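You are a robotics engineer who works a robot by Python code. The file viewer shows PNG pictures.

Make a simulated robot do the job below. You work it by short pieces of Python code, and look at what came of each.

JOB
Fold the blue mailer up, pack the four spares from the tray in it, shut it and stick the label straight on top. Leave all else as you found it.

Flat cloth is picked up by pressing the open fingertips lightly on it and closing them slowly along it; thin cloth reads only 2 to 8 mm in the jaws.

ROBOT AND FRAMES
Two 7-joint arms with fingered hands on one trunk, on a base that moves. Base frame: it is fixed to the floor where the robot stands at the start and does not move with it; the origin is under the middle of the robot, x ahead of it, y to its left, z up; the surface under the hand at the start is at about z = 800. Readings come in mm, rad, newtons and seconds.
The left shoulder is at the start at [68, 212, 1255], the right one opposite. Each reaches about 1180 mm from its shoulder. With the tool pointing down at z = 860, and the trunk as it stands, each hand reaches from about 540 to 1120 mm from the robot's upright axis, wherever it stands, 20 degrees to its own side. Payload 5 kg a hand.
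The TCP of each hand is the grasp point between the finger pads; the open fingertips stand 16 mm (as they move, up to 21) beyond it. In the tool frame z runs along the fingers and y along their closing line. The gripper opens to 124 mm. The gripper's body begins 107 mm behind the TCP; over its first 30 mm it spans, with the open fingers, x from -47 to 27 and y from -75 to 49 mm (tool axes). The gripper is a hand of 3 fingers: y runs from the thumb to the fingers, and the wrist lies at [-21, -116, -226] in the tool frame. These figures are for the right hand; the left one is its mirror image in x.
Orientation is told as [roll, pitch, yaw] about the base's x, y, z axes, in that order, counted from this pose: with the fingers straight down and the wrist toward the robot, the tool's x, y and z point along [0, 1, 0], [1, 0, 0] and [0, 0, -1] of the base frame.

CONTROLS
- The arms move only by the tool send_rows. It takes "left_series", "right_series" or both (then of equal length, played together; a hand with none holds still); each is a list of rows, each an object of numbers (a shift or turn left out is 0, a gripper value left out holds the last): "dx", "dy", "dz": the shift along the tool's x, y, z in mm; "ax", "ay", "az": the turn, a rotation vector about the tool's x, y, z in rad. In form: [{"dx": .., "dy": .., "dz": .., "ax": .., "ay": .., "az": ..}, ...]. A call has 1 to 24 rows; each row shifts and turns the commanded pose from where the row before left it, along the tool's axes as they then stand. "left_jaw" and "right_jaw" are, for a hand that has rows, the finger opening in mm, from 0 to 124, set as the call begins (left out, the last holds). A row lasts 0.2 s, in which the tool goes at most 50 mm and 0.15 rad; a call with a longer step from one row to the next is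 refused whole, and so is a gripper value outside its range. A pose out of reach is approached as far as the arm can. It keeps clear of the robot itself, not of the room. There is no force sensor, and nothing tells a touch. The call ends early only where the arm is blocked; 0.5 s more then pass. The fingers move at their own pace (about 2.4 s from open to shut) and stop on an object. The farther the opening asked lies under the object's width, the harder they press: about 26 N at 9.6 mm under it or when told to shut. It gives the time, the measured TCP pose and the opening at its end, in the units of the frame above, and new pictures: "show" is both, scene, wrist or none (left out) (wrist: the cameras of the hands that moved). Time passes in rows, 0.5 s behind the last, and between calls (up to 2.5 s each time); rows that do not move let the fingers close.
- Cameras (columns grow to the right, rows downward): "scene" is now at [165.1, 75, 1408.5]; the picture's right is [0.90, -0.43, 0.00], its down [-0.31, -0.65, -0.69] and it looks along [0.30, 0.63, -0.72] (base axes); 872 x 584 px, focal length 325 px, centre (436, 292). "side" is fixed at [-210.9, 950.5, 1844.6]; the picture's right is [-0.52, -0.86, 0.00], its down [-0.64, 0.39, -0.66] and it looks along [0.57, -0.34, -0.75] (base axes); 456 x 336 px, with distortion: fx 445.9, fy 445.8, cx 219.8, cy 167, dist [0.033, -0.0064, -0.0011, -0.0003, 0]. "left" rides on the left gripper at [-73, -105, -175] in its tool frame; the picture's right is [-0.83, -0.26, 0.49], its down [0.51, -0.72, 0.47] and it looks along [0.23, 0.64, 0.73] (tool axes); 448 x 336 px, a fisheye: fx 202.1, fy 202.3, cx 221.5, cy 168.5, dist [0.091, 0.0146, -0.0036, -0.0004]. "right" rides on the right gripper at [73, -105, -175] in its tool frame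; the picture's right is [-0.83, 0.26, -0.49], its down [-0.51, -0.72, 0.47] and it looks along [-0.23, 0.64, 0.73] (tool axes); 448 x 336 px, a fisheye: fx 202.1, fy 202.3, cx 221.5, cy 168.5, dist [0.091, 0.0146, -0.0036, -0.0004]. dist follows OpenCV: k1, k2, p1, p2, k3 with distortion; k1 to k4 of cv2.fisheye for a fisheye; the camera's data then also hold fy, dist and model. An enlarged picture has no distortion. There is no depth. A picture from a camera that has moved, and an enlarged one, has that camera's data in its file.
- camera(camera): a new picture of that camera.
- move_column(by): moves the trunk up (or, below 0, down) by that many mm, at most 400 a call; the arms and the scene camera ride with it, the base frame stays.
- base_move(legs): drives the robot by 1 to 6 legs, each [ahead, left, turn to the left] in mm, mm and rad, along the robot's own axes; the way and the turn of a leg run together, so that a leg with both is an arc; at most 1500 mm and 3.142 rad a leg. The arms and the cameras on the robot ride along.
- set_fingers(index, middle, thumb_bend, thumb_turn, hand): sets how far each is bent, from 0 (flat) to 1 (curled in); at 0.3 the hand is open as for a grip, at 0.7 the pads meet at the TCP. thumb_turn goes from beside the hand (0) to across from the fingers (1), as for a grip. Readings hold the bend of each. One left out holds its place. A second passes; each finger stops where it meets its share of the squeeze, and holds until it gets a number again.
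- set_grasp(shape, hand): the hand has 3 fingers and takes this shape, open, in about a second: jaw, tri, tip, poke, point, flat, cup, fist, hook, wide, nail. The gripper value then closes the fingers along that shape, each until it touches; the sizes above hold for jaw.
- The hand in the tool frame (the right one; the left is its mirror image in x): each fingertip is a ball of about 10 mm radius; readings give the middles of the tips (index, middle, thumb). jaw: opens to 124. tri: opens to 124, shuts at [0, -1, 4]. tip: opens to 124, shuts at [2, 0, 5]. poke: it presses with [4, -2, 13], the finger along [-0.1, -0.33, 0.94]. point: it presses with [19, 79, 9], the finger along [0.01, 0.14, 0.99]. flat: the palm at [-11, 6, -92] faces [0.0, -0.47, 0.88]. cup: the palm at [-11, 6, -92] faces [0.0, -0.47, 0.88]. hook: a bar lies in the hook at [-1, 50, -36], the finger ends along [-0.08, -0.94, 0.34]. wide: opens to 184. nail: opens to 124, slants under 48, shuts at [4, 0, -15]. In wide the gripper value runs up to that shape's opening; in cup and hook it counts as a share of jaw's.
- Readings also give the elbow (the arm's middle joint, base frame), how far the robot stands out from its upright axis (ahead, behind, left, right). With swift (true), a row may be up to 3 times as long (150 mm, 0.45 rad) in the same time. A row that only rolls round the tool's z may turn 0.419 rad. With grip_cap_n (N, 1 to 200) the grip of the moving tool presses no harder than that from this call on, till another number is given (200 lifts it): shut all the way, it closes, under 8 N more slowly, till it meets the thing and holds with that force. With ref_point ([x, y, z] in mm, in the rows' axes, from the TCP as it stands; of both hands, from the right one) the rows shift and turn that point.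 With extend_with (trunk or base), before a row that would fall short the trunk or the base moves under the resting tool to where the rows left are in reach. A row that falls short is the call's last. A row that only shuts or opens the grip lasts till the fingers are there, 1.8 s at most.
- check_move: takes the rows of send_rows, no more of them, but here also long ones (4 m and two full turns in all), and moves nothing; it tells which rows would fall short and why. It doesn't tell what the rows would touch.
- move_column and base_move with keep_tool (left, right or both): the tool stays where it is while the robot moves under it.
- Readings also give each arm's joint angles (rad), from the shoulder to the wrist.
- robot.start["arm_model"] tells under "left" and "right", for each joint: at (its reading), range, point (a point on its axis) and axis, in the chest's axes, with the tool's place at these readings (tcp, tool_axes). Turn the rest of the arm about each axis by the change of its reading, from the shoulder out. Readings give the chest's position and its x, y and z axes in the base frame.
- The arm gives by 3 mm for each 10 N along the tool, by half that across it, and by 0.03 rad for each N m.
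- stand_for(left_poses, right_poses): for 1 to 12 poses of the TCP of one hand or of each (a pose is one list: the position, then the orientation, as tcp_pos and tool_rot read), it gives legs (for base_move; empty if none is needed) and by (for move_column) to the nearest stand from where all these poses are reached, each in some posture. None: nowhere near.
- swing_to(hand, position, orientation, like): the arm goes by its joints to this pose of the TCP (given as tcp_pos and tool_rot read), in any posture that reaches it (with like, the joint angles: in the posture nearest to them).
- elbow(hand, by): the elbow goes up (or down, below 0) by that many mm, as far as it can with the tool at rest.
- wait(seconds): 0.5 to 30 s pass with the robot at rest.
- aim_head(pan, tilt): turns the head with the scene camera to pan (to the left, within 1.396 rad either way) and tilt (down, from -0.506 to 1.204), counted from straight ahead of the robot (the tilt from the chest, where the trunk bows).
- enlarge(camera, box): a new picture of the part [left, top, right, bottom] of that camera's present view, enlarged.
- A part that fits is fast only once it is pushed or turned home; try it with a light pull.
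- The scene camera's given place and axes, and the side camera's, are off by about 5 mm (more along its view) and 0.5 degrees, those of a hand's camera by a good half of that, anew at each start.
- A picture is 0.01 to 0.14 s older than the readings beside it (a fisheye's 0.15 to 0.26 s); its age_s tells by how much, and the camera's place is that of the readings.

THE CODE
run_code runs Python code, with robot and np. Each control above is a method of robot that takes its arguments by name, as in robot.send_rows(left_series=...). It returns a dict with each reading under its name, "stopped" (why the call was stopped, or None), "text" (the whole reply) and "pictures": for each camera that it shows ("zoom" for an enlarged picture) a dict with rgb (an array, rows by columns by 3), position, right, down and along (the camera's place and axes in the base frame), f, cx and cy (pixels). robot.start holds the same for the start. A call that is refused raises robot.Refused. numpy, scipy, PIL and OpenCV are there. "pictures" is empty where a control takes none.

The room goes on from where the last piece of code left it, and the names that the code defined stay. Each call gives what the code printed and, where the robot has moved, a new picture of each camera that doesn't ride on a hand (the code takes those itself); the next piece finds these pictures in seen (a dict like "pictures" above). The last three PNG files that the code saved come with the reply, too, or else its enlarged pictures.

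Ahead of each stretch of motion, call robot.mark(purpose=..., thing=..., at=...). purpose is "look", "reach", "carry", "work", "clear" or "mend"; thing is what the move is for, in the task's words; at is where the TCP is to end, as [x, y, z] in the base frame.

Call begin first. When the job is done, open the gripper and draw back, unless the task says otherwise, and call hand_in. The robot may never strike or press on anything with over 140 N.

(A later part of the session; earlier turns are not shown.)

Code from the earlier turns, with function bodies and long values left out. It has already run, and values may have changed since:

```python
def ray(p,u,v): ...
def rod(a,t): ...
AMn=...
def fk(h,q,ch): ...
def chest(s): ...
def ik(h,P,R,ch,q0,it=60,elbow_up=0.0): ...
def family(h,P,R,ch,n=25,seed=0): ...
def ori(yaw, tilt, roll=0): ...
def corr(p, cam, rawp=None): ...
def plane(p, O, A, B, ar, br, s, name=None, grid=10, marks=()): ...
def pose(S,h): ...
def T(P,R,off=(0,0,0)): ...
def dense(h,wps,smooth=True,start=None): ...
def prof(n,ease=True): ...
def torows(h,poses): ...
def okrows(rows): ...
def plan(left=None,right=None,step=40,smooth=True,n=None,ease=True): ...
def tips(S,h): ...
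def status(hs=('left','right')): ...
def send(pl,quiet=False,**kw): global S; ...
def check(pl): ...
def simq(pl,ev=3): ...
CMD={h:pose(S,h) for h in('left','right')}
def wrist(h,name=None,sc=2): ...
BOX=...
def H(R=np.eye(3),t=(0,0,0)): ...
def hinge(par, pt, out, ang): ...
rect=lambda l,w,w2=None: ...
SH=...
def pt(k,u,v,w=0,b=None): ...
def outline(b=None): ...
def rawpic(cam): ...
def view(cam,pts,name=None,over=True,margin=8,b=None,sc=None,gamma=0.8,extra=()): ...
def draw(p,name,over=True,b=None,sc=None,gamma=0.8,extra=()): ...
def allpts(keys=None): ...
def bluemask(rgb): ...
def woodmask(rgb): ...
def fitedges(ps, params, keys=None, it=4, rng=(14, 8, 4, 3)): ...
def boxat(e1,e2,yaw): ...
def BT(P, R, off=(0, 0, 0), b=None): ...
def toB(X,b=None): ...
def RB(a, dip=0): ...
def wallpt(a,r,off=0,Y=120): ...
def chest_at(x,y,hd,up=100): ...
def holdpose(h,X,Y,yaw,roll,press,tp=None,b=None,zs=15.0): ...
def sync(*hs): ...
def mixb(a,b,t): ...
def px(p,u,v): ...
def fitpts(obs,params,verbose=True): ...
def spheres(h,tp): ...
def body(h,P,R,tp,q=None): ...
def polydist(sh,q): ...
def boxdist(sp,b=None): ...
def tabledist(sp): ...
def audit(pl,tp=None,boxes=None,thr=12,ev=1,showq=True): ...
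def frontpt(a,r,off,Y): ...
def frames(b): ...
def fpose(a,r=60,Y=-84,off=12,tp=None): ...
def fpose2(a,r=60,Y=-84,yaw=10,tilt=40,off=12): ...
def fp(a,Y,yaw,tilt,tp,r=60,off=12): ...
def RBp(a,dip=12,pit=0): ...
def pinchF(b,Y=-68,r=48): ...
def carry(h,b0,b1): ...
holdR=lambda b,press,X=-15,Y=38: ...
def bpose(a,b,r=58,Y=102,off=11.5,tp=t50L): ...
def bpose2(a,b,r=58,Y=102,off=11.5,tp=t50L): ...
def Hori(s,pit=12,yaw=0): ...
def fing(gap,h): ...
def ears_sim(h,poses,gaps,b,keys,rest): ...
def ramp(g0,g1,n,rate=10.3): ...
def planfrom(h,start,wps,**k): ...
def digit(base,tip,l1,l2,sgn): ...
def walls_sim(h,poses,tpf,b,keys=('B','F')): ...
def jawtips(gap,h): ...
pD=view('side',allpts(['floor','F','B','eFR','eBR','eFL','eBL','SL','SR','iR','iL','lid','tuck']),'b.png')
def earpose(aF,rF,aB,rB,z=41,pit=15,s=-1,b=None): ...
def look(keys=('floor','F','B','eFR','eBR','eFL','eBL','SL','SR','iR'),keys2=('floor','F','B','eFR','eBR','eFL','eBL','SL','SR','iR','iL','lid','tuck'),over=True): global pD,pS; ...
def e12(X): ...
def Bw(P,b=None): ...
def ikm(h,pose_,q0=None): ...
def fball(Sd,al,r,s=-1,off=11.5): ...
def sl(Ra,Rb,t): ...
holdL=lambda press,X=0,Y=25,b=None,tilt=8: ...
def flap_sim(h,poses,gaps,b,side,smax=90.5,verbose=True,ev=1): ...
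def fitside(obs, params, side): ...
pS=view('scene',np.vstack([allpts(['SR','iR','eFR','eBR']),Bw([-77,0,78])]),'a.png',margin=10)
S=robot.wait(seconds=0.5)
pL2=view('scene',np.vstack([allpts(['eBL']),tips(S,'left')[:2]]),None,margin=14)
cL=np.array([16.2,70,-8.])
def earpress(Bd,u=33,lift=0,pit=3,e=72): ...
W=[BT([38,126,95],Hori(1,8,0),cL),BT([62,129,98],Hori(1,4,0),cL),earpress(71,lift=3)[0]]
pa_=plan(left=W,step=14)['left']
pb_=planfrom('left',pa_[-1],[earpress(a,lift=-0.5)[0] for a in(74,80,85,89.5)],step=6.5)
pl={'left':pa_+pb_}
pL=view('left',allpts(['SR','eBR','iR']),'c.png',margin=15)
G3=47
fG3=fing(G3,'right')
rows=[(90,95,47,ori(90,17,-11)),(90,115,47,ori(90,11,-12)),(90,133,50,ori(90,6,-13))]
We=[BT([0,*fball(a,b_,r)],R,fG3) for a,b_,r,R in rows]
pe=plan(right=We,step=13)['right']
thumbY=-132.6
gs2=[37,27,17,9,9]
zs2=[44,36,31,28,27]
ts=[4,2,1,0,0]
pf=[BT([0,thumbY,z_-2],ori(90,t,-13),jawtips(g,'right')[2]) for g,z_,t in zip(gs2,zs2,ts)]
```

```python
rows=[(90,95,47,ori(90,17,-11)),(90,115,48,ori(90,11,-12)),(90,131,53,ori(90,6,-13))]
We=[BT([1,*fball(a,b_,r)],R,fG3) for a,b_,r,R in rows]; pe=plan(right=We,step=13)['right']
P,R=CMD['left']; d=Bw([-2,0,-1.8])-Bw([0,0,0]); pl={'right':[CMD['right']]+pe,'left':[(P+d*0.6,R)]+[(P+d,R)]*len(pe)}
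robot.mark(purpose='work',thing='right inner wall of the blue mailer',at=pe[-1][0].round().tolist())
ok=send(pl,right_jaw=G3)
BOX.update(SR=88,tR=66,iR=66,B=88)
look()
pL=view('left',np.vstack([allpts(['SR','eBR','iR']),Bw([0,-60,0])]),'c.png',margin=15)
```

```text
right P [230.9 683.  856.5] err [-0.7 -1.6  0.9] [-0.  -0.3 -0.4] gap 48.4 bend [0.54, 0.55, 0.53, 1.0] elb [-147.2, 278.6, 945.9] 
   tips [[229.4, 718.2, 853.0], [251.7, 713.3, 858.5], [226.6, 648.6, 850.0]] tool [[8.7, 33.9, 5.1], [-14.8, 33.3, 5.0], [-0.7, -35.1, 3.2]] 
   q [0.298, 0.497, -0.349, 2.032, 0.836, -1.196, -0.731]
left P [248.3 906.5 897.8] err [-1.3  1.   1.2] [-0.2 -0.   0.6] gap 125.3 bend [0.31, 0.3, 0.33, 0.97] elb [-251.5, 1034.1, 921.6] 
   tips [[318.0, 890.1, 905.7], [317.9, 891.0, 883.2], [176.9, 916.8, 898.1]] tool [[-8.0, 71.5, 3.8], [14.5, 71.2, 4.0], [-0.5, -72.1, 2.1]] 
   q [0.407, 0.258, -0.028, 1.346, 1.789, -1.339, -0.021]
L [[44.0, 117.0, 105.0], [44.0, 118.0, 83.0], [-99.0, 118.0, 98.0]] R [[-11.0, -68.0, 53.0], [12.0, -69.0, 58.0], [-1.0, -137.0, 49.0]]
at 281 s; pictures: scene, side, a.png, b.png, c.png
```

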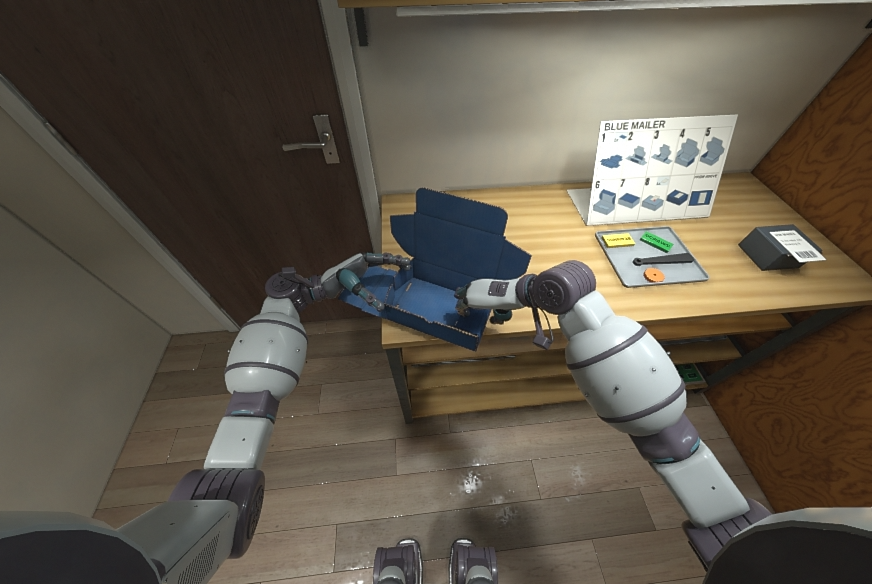

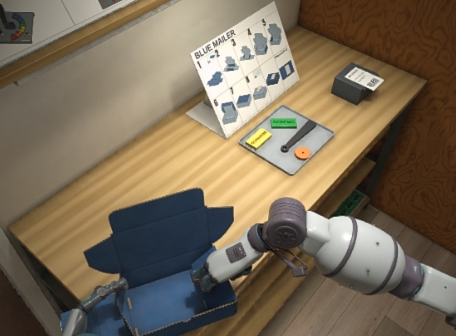

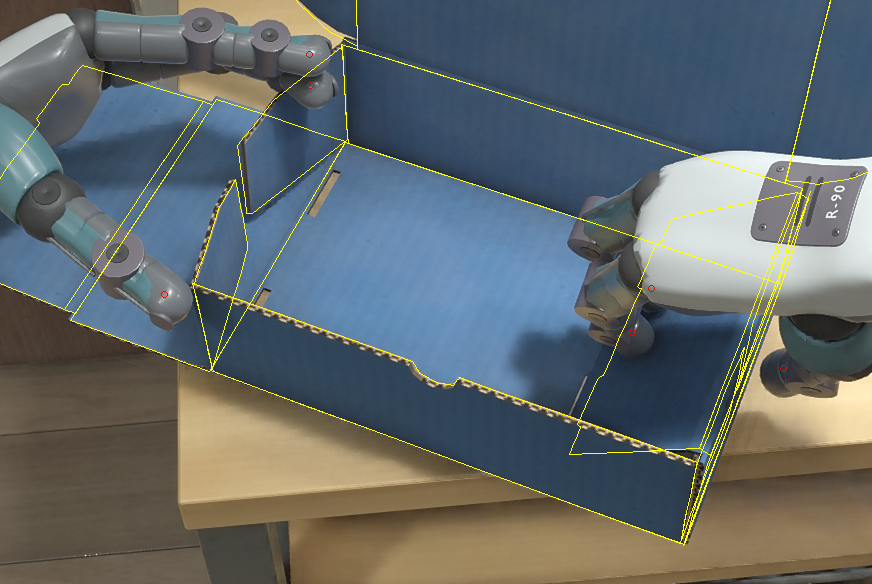

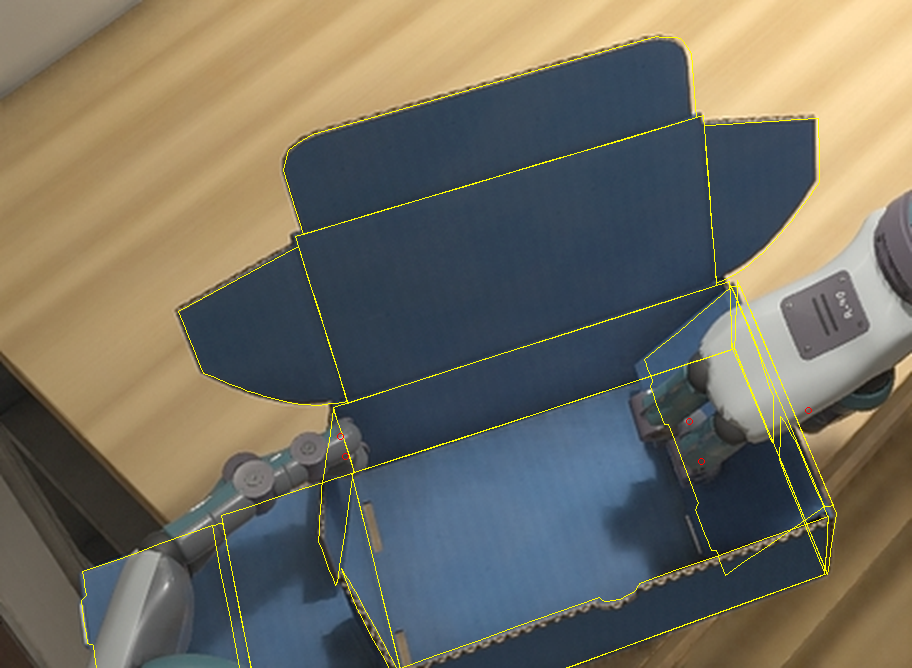

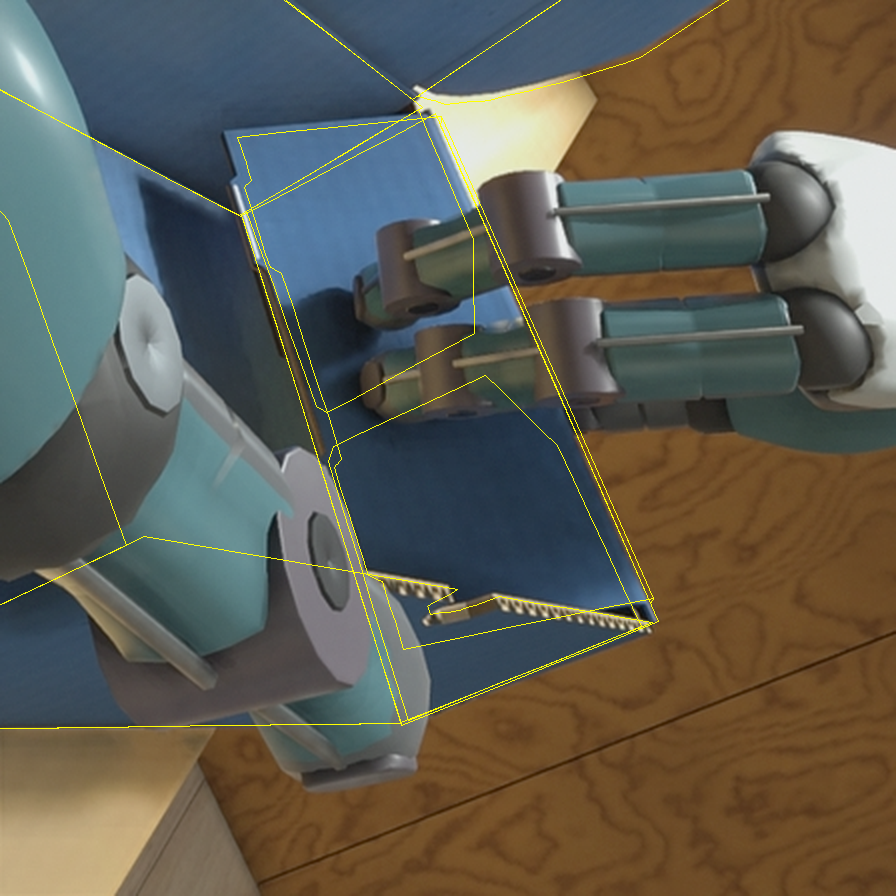

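```python
gs2=[38,28,18,10,9,9]; zs2=[45,37,32,29,27.5,27]; ts=[4,2,1,0,0,0]; ty=[-133.5,-132,-131.5,-131.3,-131.3,-131.3]
pf=[BT([1,y,z_-2],ori(90,t,-13),jawtips(g,'right')[2]) for g,z_,t,y in zip(gs2,zs2,ts,ty)]
robot.mark(purpose='work',thing='right inner wall of the blue mailer (lock its tabs)',at=pf[-1][0].round().tolist())
ok=send({'right':pf},right_jaw=0)
BOX.update(SR=90,tR=90,iR=90)
look()
pL=view('left',np.vstack([allpts(['SR','eBR','iR']),Bw([0,-90,0])]),'c.png',margin=10,over=False)
```

```text
right P [232.6 667.3 830.2] err [ 0.5 -1.5  1.8] [ 0.1 -0.1 -0. ] gap 39.7 bend [0.54, 0.56, 0.61, 1.0] elb [-144.6, 277.5, 950.1] 
   tips [[231.1, 703.2, 823.8], [254.1, 695.9, 828.8], [229.1, 644.3, 827.4]] tool [[9.3, 35.0, 4.5], [-15.2, 32.0, 5.0], [-0.1, -23.3, 2.8]] 
   q [0.309, 0.506, -0.384, 2.0, 0.766, -1.232, -0.707]
L [[45.0, 117.0, 105.0], [45.0, 116.0, 82.0], [-99.0, 118.0, 98.0]] R [[-7.0, -83.0, 23.0], [17.0, -86.0, 28.0], [2.0, -141.0, 27.0]]
at 283 s; pictures: scene, side, a.png, b.png, c.png
```

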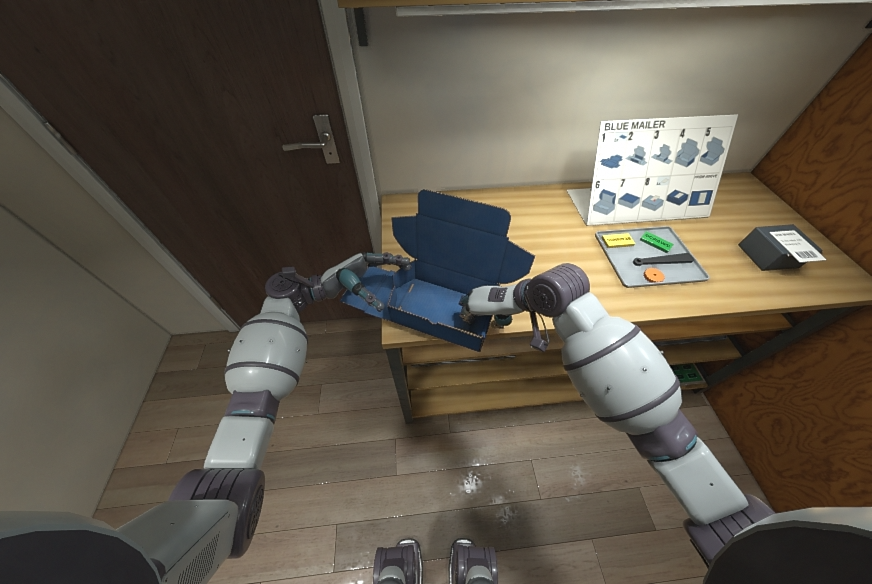

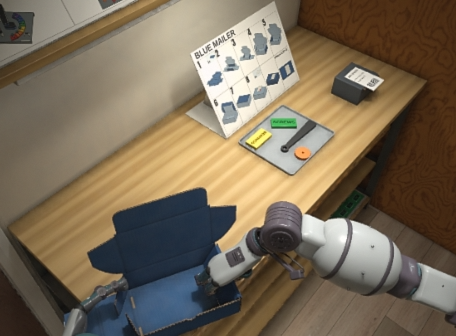

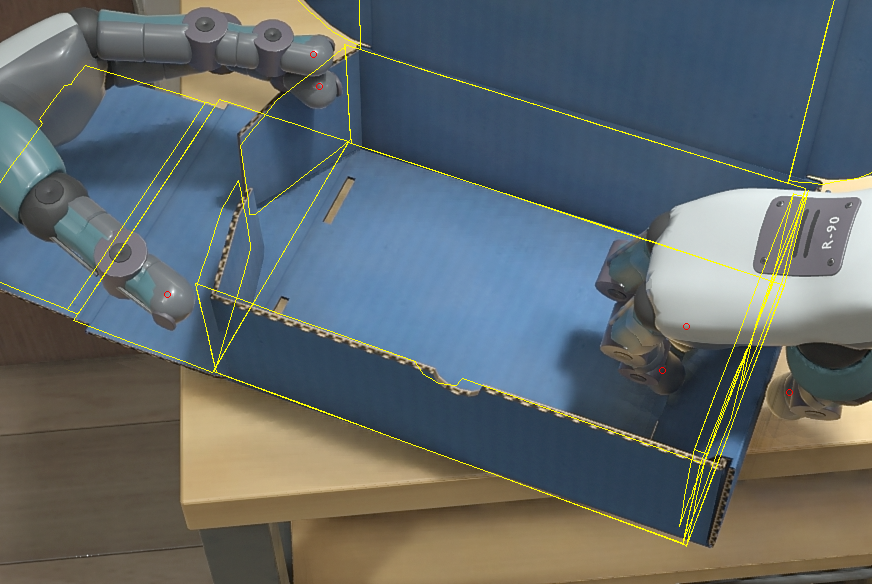

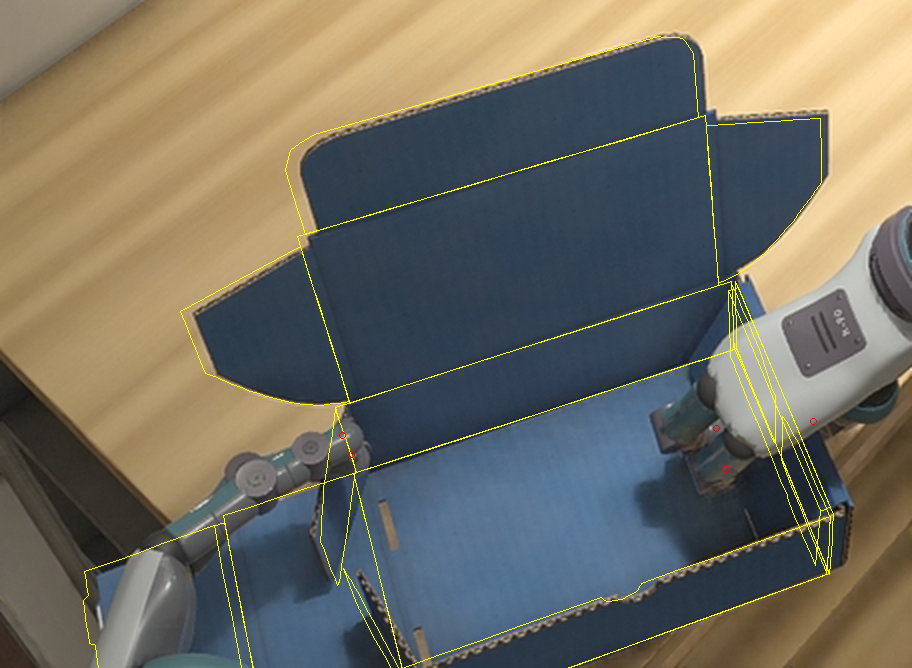

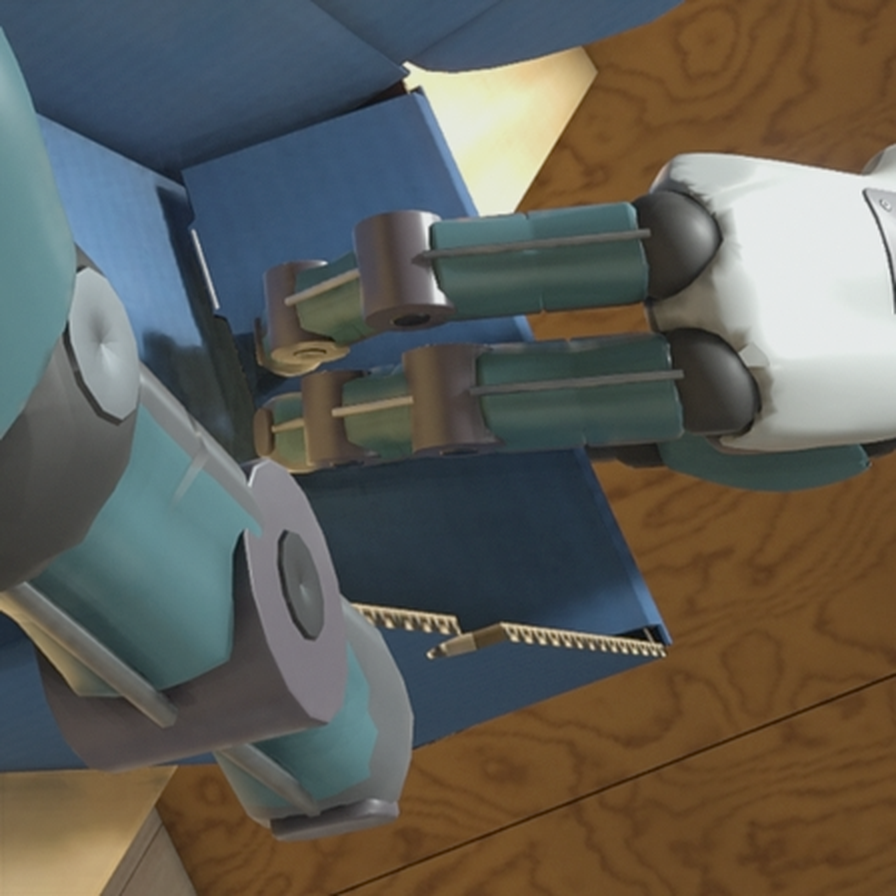

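```python
S=robot.wait(seconds=1.0); print(S['t']); status(['right'])
look()
pL=view('left',np.vstack([allpts(['SR','eBR','iR']),Bw([0,-90,0])]),'c.png',margin=10,over=False)
```

```text
283.8
right P [232.4 667.1 829.9] err [ 0.3 -1.7  1.5] [ 0.1 -0.1 -0. ] gap 33.0 bend [0.59, 0.6, 0.64, 1.0] elb [-143.3, 273.1, 948.5] 
   tips [[231.0, 694.2, 824.1], [253.1, 690.1, 830.5], [229.6, 653.5, 828.6]] tool [[7.5, 26.4, 4.3], [-15.9, 26.4, 3.1], [0.6, -13.9, 1.2]] 
   q [0.309, 0.508, -0.384, 2.0, 0.768, -1.23, -0.709]
L [[45.0, 117.0, 105.0], [46.0, 117.0, 82.0], [-99.0, 118.0, 98.0]] R [[-5.0, -91.0, 24.0], [17.0, -91.0, 30.0], [1.0, -132.0, 28.0]]
at 285 s; pictures: scene, side, a.png, b.png, c.png
```

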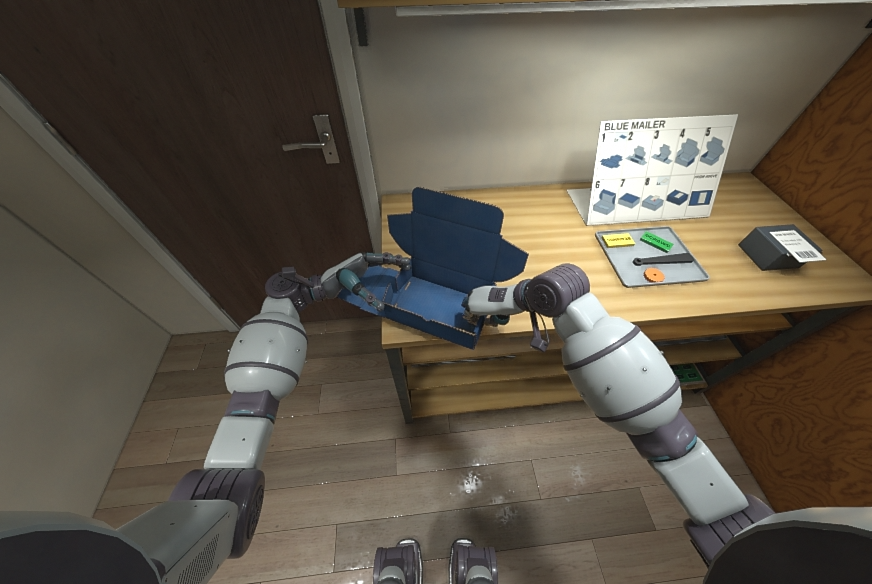

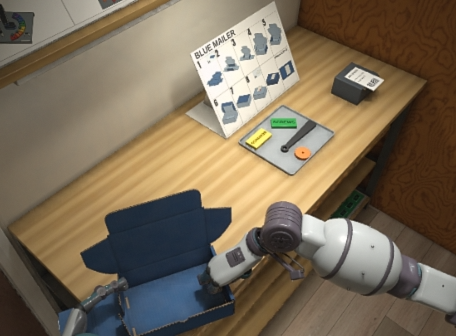

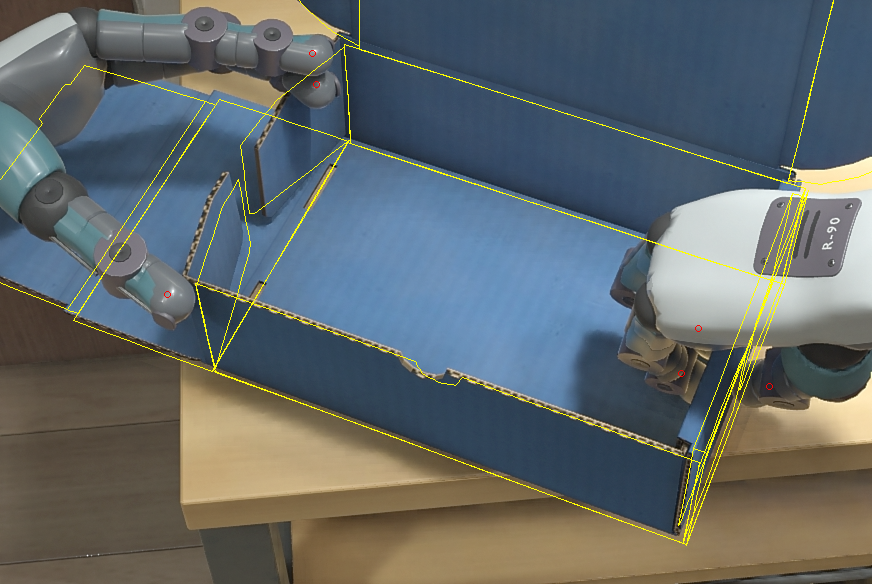

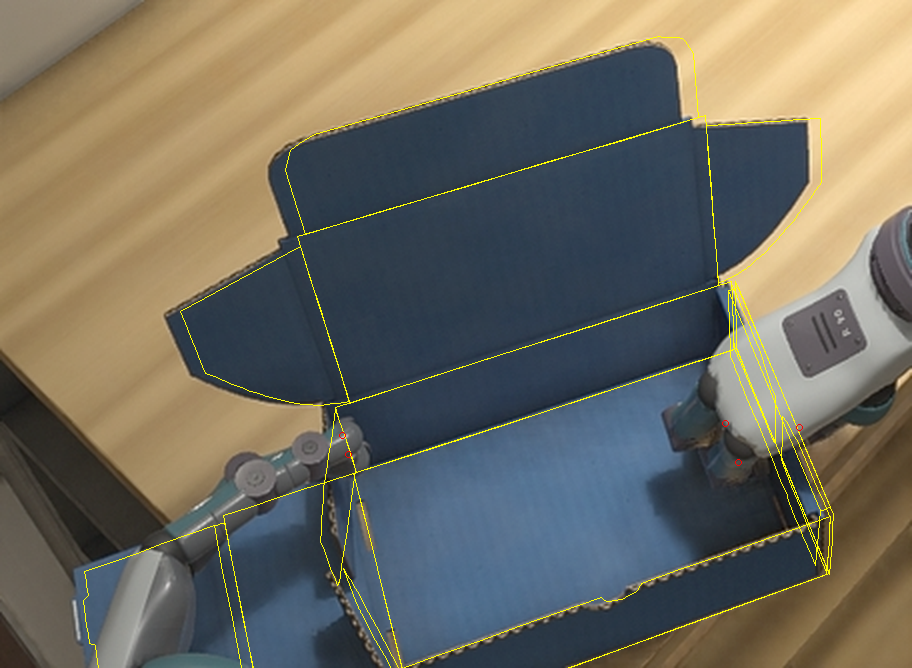

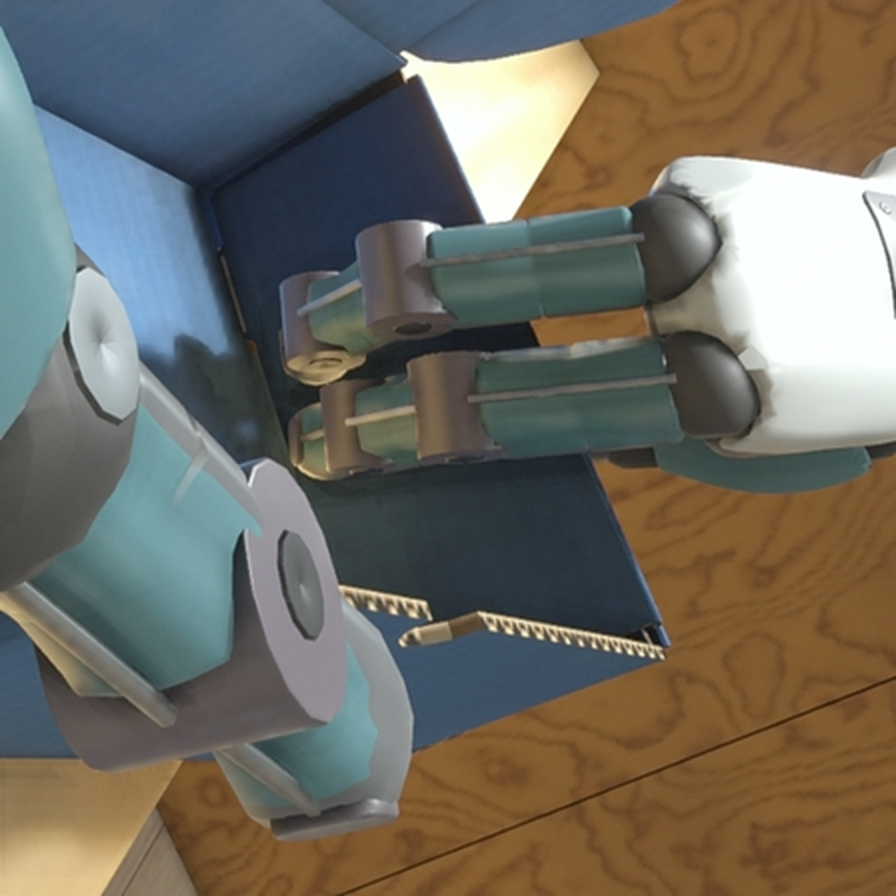

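```python
S=robot.wait(seconds=1.0); print(S['t']); status(['right'])
print(toB(tips(S,'right')).round(1))
pS=view('scene',np.vstack([allpts(['SR','iR']),Bw([0,-80,0])]),'a.png',margin=6,over=False)
pD=view('side',np.vstack([allpts(['SR','iR']),Bw([0,-80,0])]),'b.png',margin=6,over=False,gamma=0.6)
pL=view('left',np.vstack([allpts(['SR','eBR','iR']),Bw([0,-90,0])]),'c.png',margin=6,over=False,gamma=0.55)
```

```text
285.6
right P [231.9 668.5 828.4] err [-0.2 -0.3 -0. ] [ 0.  -0.1 -0. ] gap 19.3 bend [0.66, 0.65, 0.75, 1.0] elb [-142.3, 272.0, 948.6] 
   tips [[227.1, 689.0, 823.7], [252.0, 683.7, 830.1], [229.7, 663.3, 828.0]] tool [[9.3, 19.3, 2.7], [-16.9, 18.6, 2.2], [1.3, -5.5, 0.1]] 
   q [0.309, 0.506, -0.384, 1.998, 0.766, -1.232, -0.707]
[[  -8.3  -97.3   23.2]
 [  17.1  -98.    29.6]
 [  -1.1 -122.1   27.5]]
at 286 s; pictures: scene, side, a.png, b.png, c.png
```

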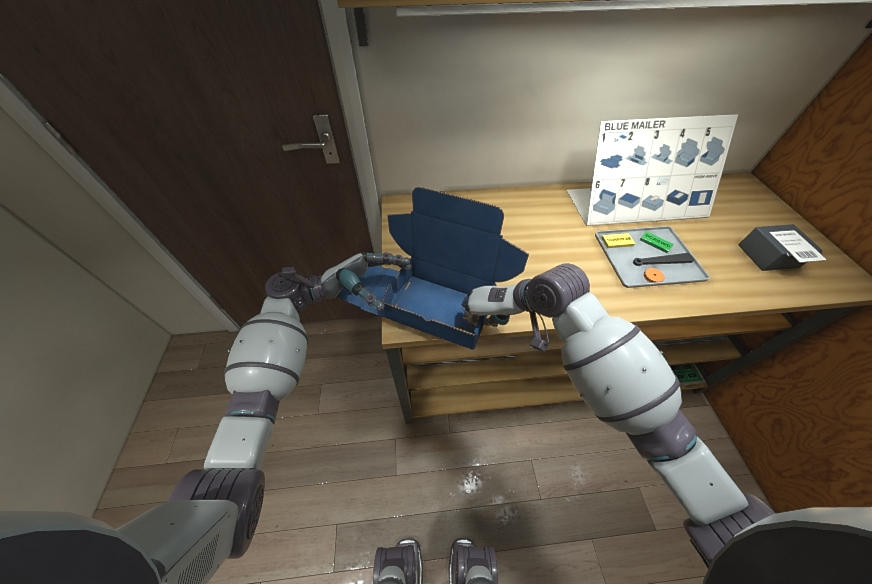

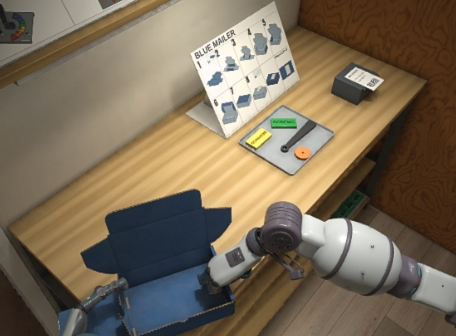

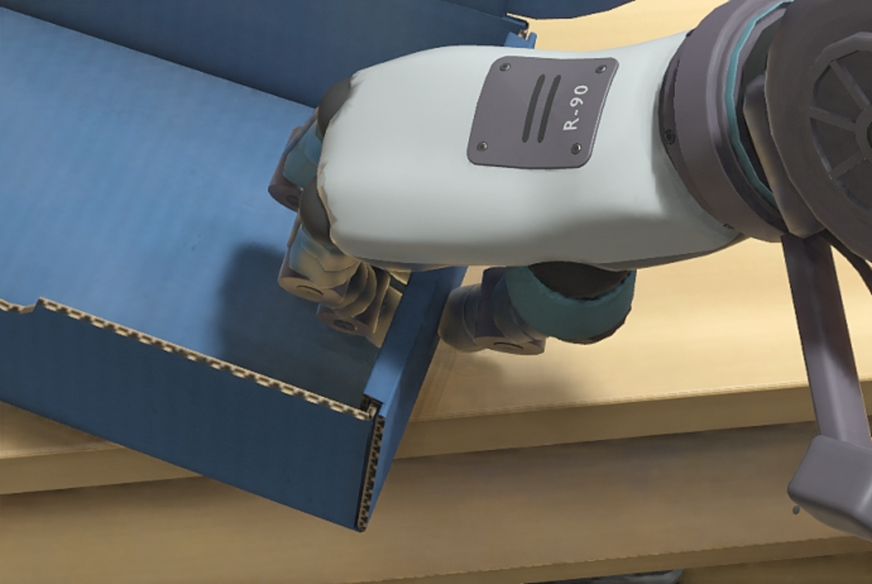

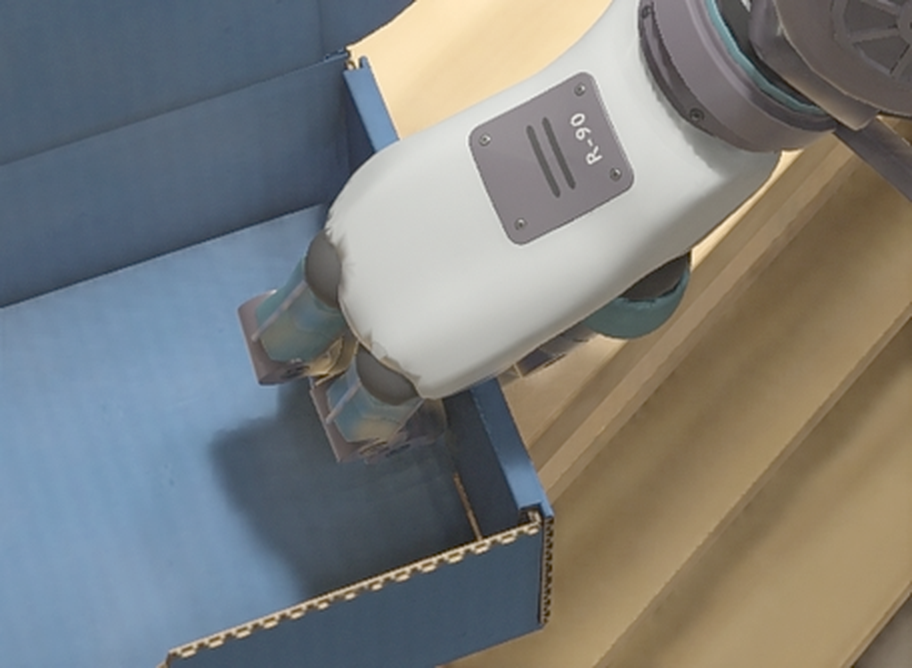

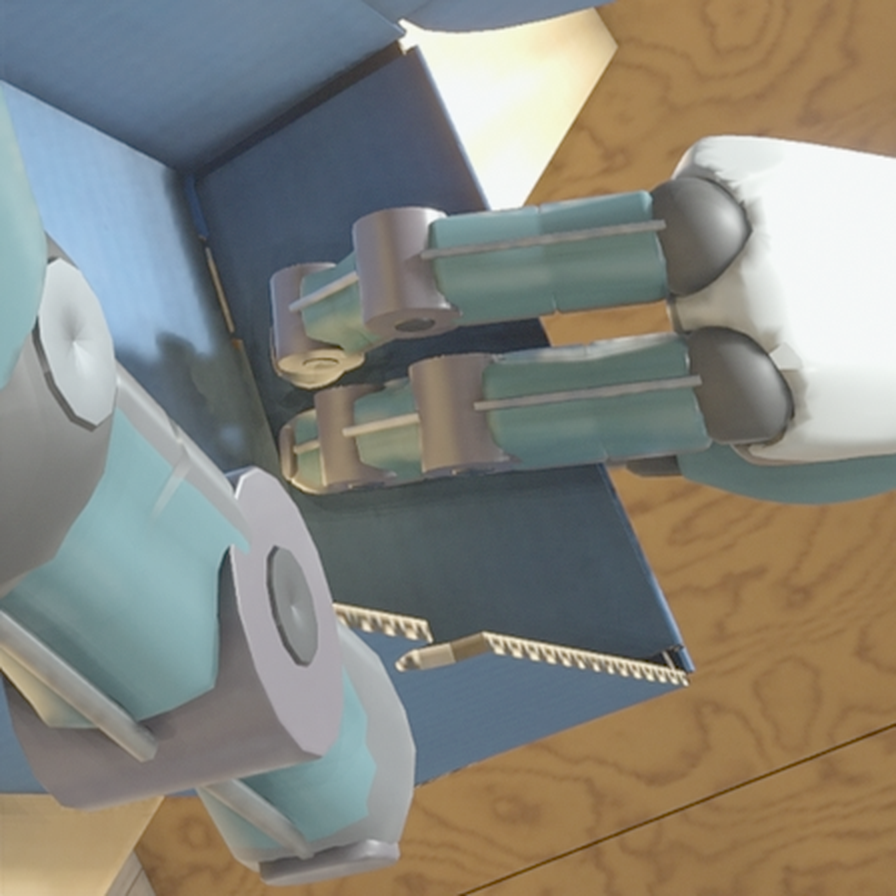

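```python
P,R=CMD['right']
robot.mark(purpose='work',thing='right inner wall of the blue mailer (press its tabs home)',at=(P+[0,0,-5]).round().tolist())
ok=send({'right':[(P+[0,0,-2.5],R),(P+[0,0,-5],R)]})
pL=view('left',np.vstack([Bw([77,-120,0]),Bw([10,-100,0]),Bw([77,-120,40]),Bw([10,-120,40])]),'c.png',margin=4,over=False,gamma=0.5)
pD=view('side',np.vstack([Bw([-77,-120,0]),Bw([-10,-100,0]),Bw([-77,-120,80]),Bw([-10,-120,80])]),'b.png',margin=4,over=False,gamma=0.5)
```

```text
right P [232.4 667.4 825.7] err [ 0.3 -1.4  2.3] [ 0.1 -0.1 -0. ] gap 19.1 bend [0.66, 0.65, 0.67, 1.0] elb [-147.3, 275.4, 945.9] 
   tips [[227.6, 687.9, 821.0], [251.3, 682.7, 826.4], [230.2, 662.2, 825.3]] tool [[9.3, 19.3, 2.7], [-15.5, 18.5, 2.9], [1.3, -5.5, 0.1]] 
   q [0.305, 0.506, -0.386, 1.993, 0.764, -1.223, -0.712]
at 286 s; pictures: scene, side, c.png, b.png
```

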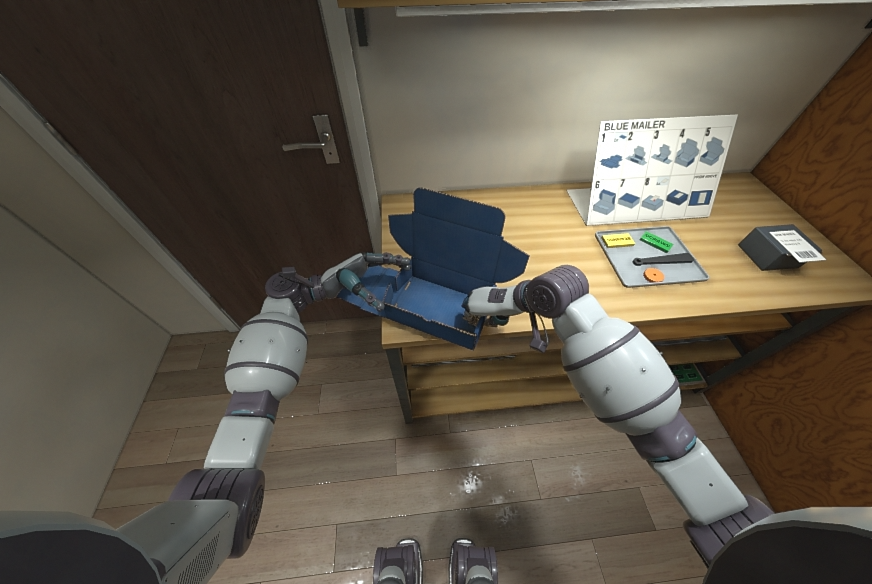

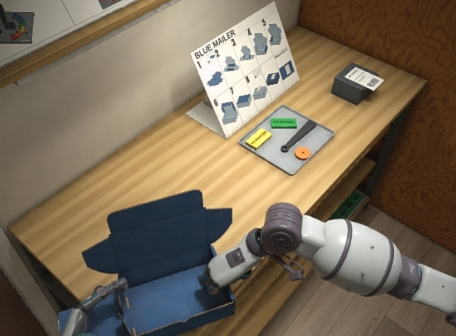

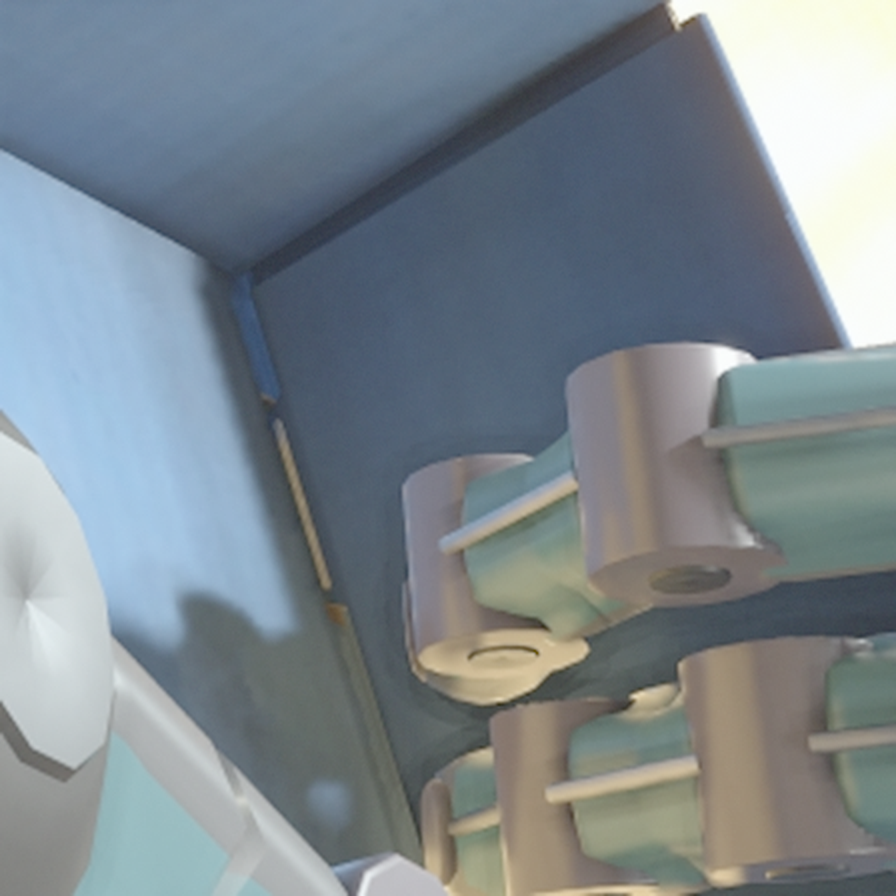

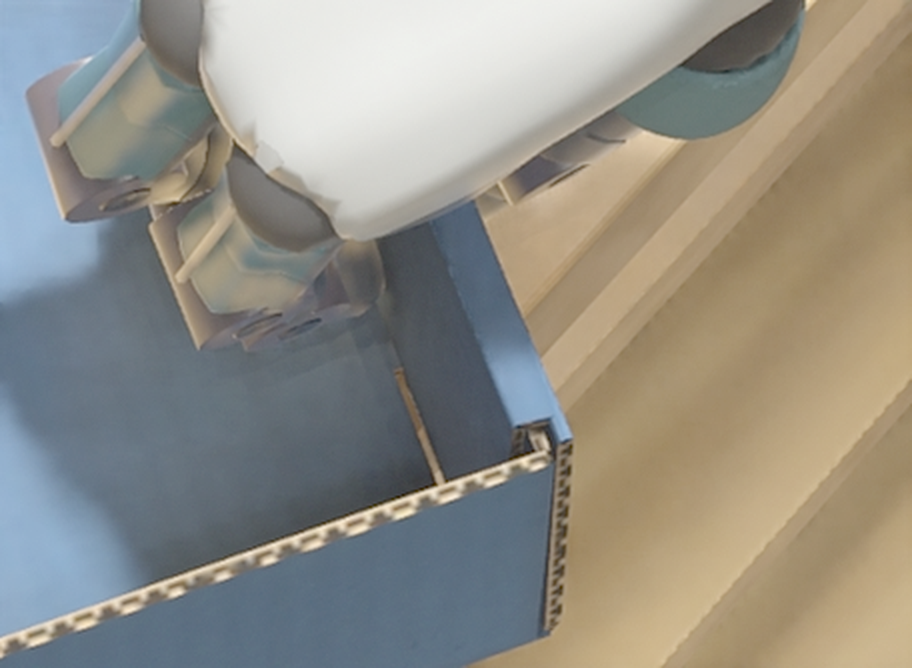

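```python
ex=list(tips(S,'right'))+list(tips(S,'left'))
pS=view('scene',allpts(('floor','F','B','eFL','eBL','SL','SR','iL')),'a.png',extra=ex)
pD=view('side',allpts(('floor','F','B','eFL','eBL','SL','SR','iL','lid','tuck')),'b.png',extra=ex)
Ha=Hori(1,-5,0); Rm=ori(-90,50,0); fGL=fing(46,'left')
def leftpath(b):
    W=[BT([0,200,85],Hori(1,3,0),fGL,b),BT([0,290,45],Hori(1,0,0),fGL,b),BT([0,300,-10],Hori(1,-3,0),fGL,b),BT([0,250,-29],Ha,fGL,b)]
    rows=[(12,4,45,sl(Ha,Rm,0.12)),(33,8,45,sl(Ha,Rm,0.4)),(57,11,47,sl(Ha,Rm,0.72)),(82,12,50,Rm),(90,45,53,ori(-90,36,5)),(90,80,50,ori(-90,22,10)),(90,115,48,ori(-90,11,12)),(90,131,53,ori(-90,6,13)),(90,178,52,ori(-90,0,13))]
    return W+[BT([0,*fball(a,b_,r,1)],R,fGL,b) for a,b_,r,R in rows]
for b in (BOX,boxat(100,-165,5),boxat(110,-165,18)):
    pl=plan(left=leftpath(b),step=45); qs=np.array(simq(pl,0)['left']); rg=AMn['left']['rg']; mg=np.minimum(qs-rg[:,0],rg[:,1]-qs)
    print(b['yaw'],len(qs),mg.min(0).round(2),qs[-1].round(2),fk('left',qs[-1],chest(S))[2][3].round()); check(pl)
```

```text
-10.51 28 [1.58 0.66 2.1  0.2  0.94 0.02 1.37] [ 0.67  0.4  -0.46  1.53  1.2  -1.56 -1.55] [-167. 1106.  986.]
28 rows: left hand would fall short: row 6, 7 (row 6: the arm is stretched; short by 27.0 mm and 0.035 rad; another posture of the arm reaches the last pose; with extend_with the robot looks for a place from which the rows are in reach)
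left fingertips at the last pose, as now bent (base frame): [[252.0, 847.0, 826.0], [275.0, 843.0, 831.0], [285.0, 987.0, 829.0]]
5 28 [1.4  0.66 2.24 0.83 0.91 0.22 1.54] [ 0.53  0.35 -0.33  1.68  1.03 -1.51 -1.33] [-214. 1078.  951.]
28 rows: every row is in reach
left fingertips at the last pose, as now bent (base frame): [[252.0, 843.0, 826.0], [275.0, 845.0, 831.0], [246.0, 986.0, 829.0]]
18 30 [1.21 0.57 2.26 0.71 0.91 0.42 1.62] [ 0.43  0.35 -0.3   1.8   0.9  -1.42 -1.11] [-254. 1070.  936.]
30 rows: every row is in reach
left fingertips at the last pose, as now bent (base frame): [[248.0, 841.0, 826.0], [271.0, 848.0, 831.0], [211.0, 979.0, 829.0]]
at 286 s; pictures: scene, side, a.png, b.png
```

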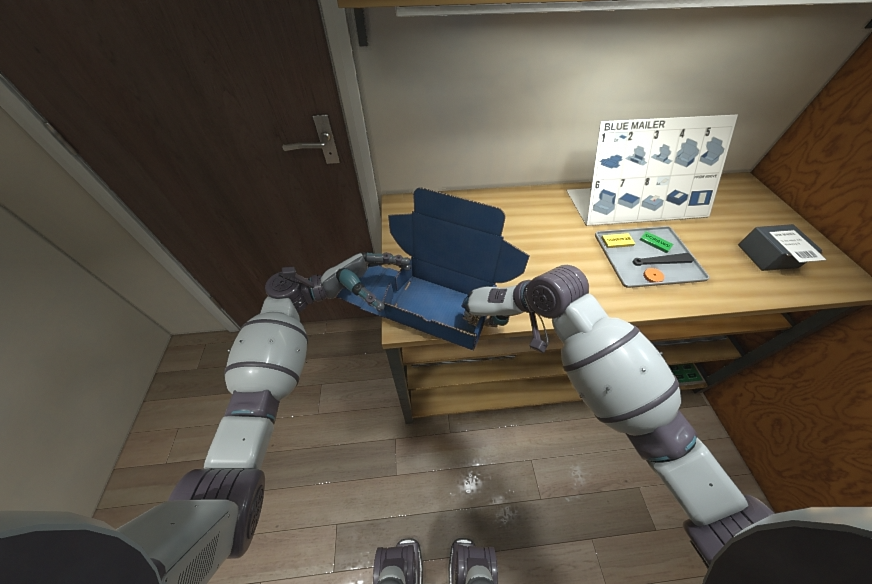

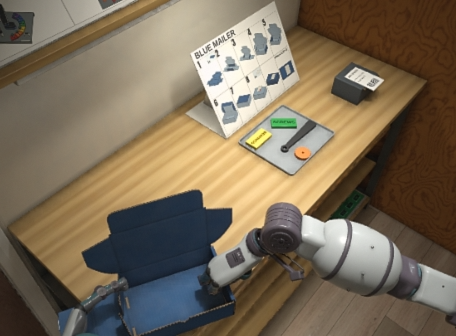

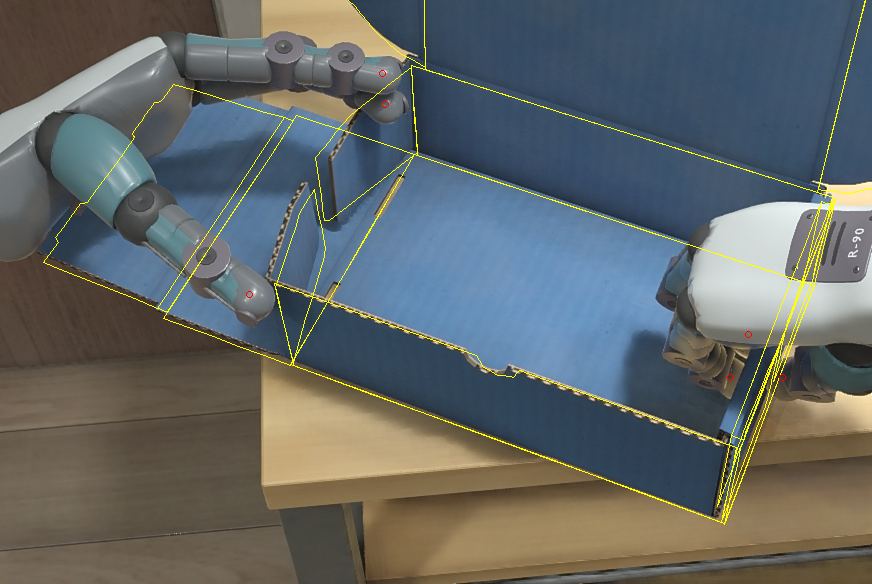

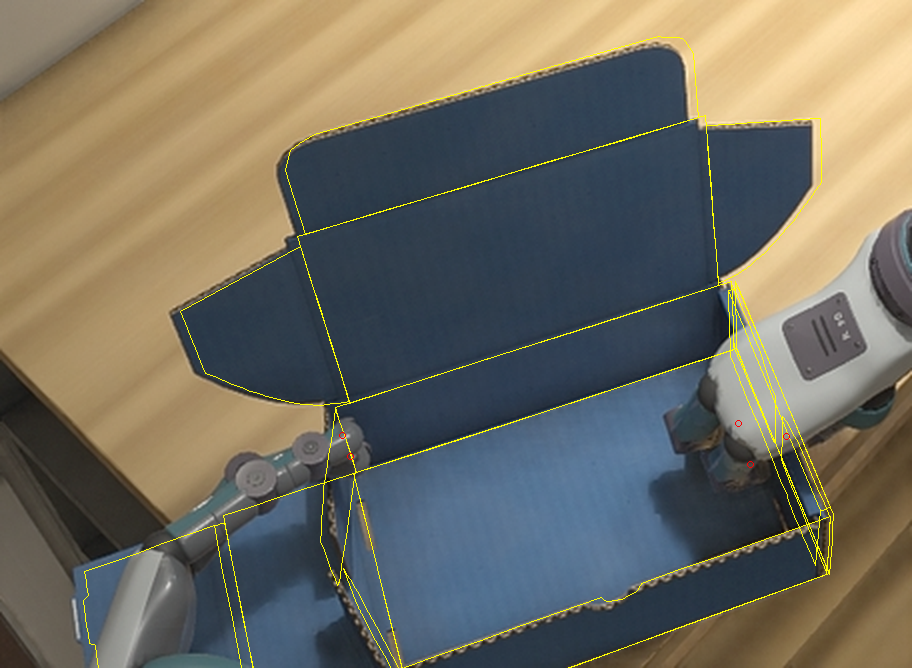

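```python
fitpts([(pS,(267,276),'F',(76,-118.3)),(pS,(489,369),'F',(65,0)),(pS,(389,195),'floor',(41.5,114.7)),(pS,(725,440),'F',(76,118.3)),(pS,(717,516),'floor',(-77,-120)),(pD,(286,237),'lid',(150,110)),(pD,(698,118),'lid',(150,-110)),(pD,(74,569),'iL',(73.5,-71)),(pS,(304,183),'eFL',(72.3,59)),(pS,(330,158),'eBL',(72.3,-59)),(pS,(407,62),'B',(74.5,118.3))],['x','y','yaw','F','B','lid','eFL','eBL'])
print(e12([BOX['x'],BOX['y']]),toB(tips(S,'right')).round(1))
rp=corr(rawpic('scene'),'scene')
for uv in[(167,333),(60,545),(240,328),(375,320)]:
    o,d=ray(rp,*uv); X=o+d*(-o[2]/d[2]); print(uv,X.round(),e12(X).round())
bT=boxat(100,-178,14); print(bT['x'],bT['y'])
tWo=jawtips(184,'right'); thW=tWo[2]
def pinR(tilt,press=0,X=0,Y=-47,roll=-10,b=None): return BT([X,Y,13-press],ori(90,tilt,roll),thW,b or bT)
def tpf(y):
    t=tWo.copy(); t[:2]=jawtips(2*(y-10),'right')[:2]; return t
for tilt,y,e in[(10,102,76),(12,102,76),(12,80,90),(12,58,102),(25,50,102),(35,50,102),(55,10,90)]:
    P,R=pinR(tilt); t=tpf(y); print(tilt,y,toB(P+t@R.T,bT).round().tolist(),[(k,round(d,1),l) for k,(d,l) in boxdist(body('right',P,R,t),dict(bT,eFL=e,eBL=e,B=86)).items() if d<15 and k!='floor'],[round(boxdist(body('right',P,R,t),dict(bT,SL=s,tL=5,iL=5))['SL'][0]) for s in(40,55,70)])
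```

```text
{'x': 256.16, 'y': 788.02, 'yaw': -10.75, 'F': 89.27, 'B': 87.11, 'lid': -1.6, 'eFL': 75.41, 'eBL': 80.67} res [0.2 0.5 1.1 0.8 0.9 0.7 0.7 0.6 0.6 1.1 2.3]
[[  89.16 -154.64]] [[  -9.4 -103.7   20.5]
 [  14.8 -104.4   25.9]
 [  -2.1 -128.4   24.8]]
(167, 333) [ 332. 2285.    0.] [[ 619. 1247.]]
(60, 545) [-533. 2053.    0.] [[-276. 1291.]]
(240, 328) [ 441. 1921.    0.] [[611. 867.]]
(375, 320) [ 641. 1224.    0.] [[589. 142.]]
273.62670355764664 769.0904985882098
10 102 [[-14.0, 155.0, 45.0], [10.0, 155.0, 49.0], [0.0, -47.0, 13.0]] [('eFL', np.float64(-6.2), 'index'), ('eBL', np.float64(-3.3), 'middle')] [0, -10, -12]
12 102 [[-15.0, 153.0, 52.0], [9.0, 153.0, 56.0], [0.0, -47.0, 13.0]] [('eFL', np.float64(-3.6), 'index'), ('eBL', np.float64(-0.5), 'middle')] [6, -10, -8]
12 80 [[-12.0, 135.0, 31.0], [12.0, 136.0, 34.0], [0.0, -47.0, 13.0]] [('eFL', np.float64(-10.9), 'index'), ('eBL', np.float64(-9.3), 'middle')] [1, -7, -8]
12 58 [[-10.0, 115.0, 21.0], [14.0, 115.0, 25.0], [0.0, -47.0, 13.0]] [('eFL', np.float64(-10.0), 'index'), ('eBL', np.float64(-5.1), 'middle'), ('SL', np.float64(9.0), 'index')] [7, 4, 0]
25 50 [[-16.0, 101.0, 53.0], [8.0, 102.0, 57.0], [0.0, -47.0, 13.0]] [('eFL', np.float64(-7.6), 'index'), ('eBL', np.float64(-9.0), 'middle')] [41, 34, 24]
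35 50 [[-20.0, 92.0, 78.0], [4.0, 92.0, 82.0], [0.0, -47.0, 13.0]] [('eFL', np.float64(6.5), 'index'), ('eBL', np.float64(9.9), 'middle')] [66, 56, 42]
55 10 [[-22.0, 37.0, 89.0], [2.0, 38.0, 93.0], [0.0, -47.0, 13.0]] [('SR', np.float64(13.1), 'wrist'), ('tR', np.float64(12.1), 'thumb'), ('iR', np.float64(12.1), 'thumb')] [109, 106, 96]
at 286 s; pictures: none, as the robot has not moved
```

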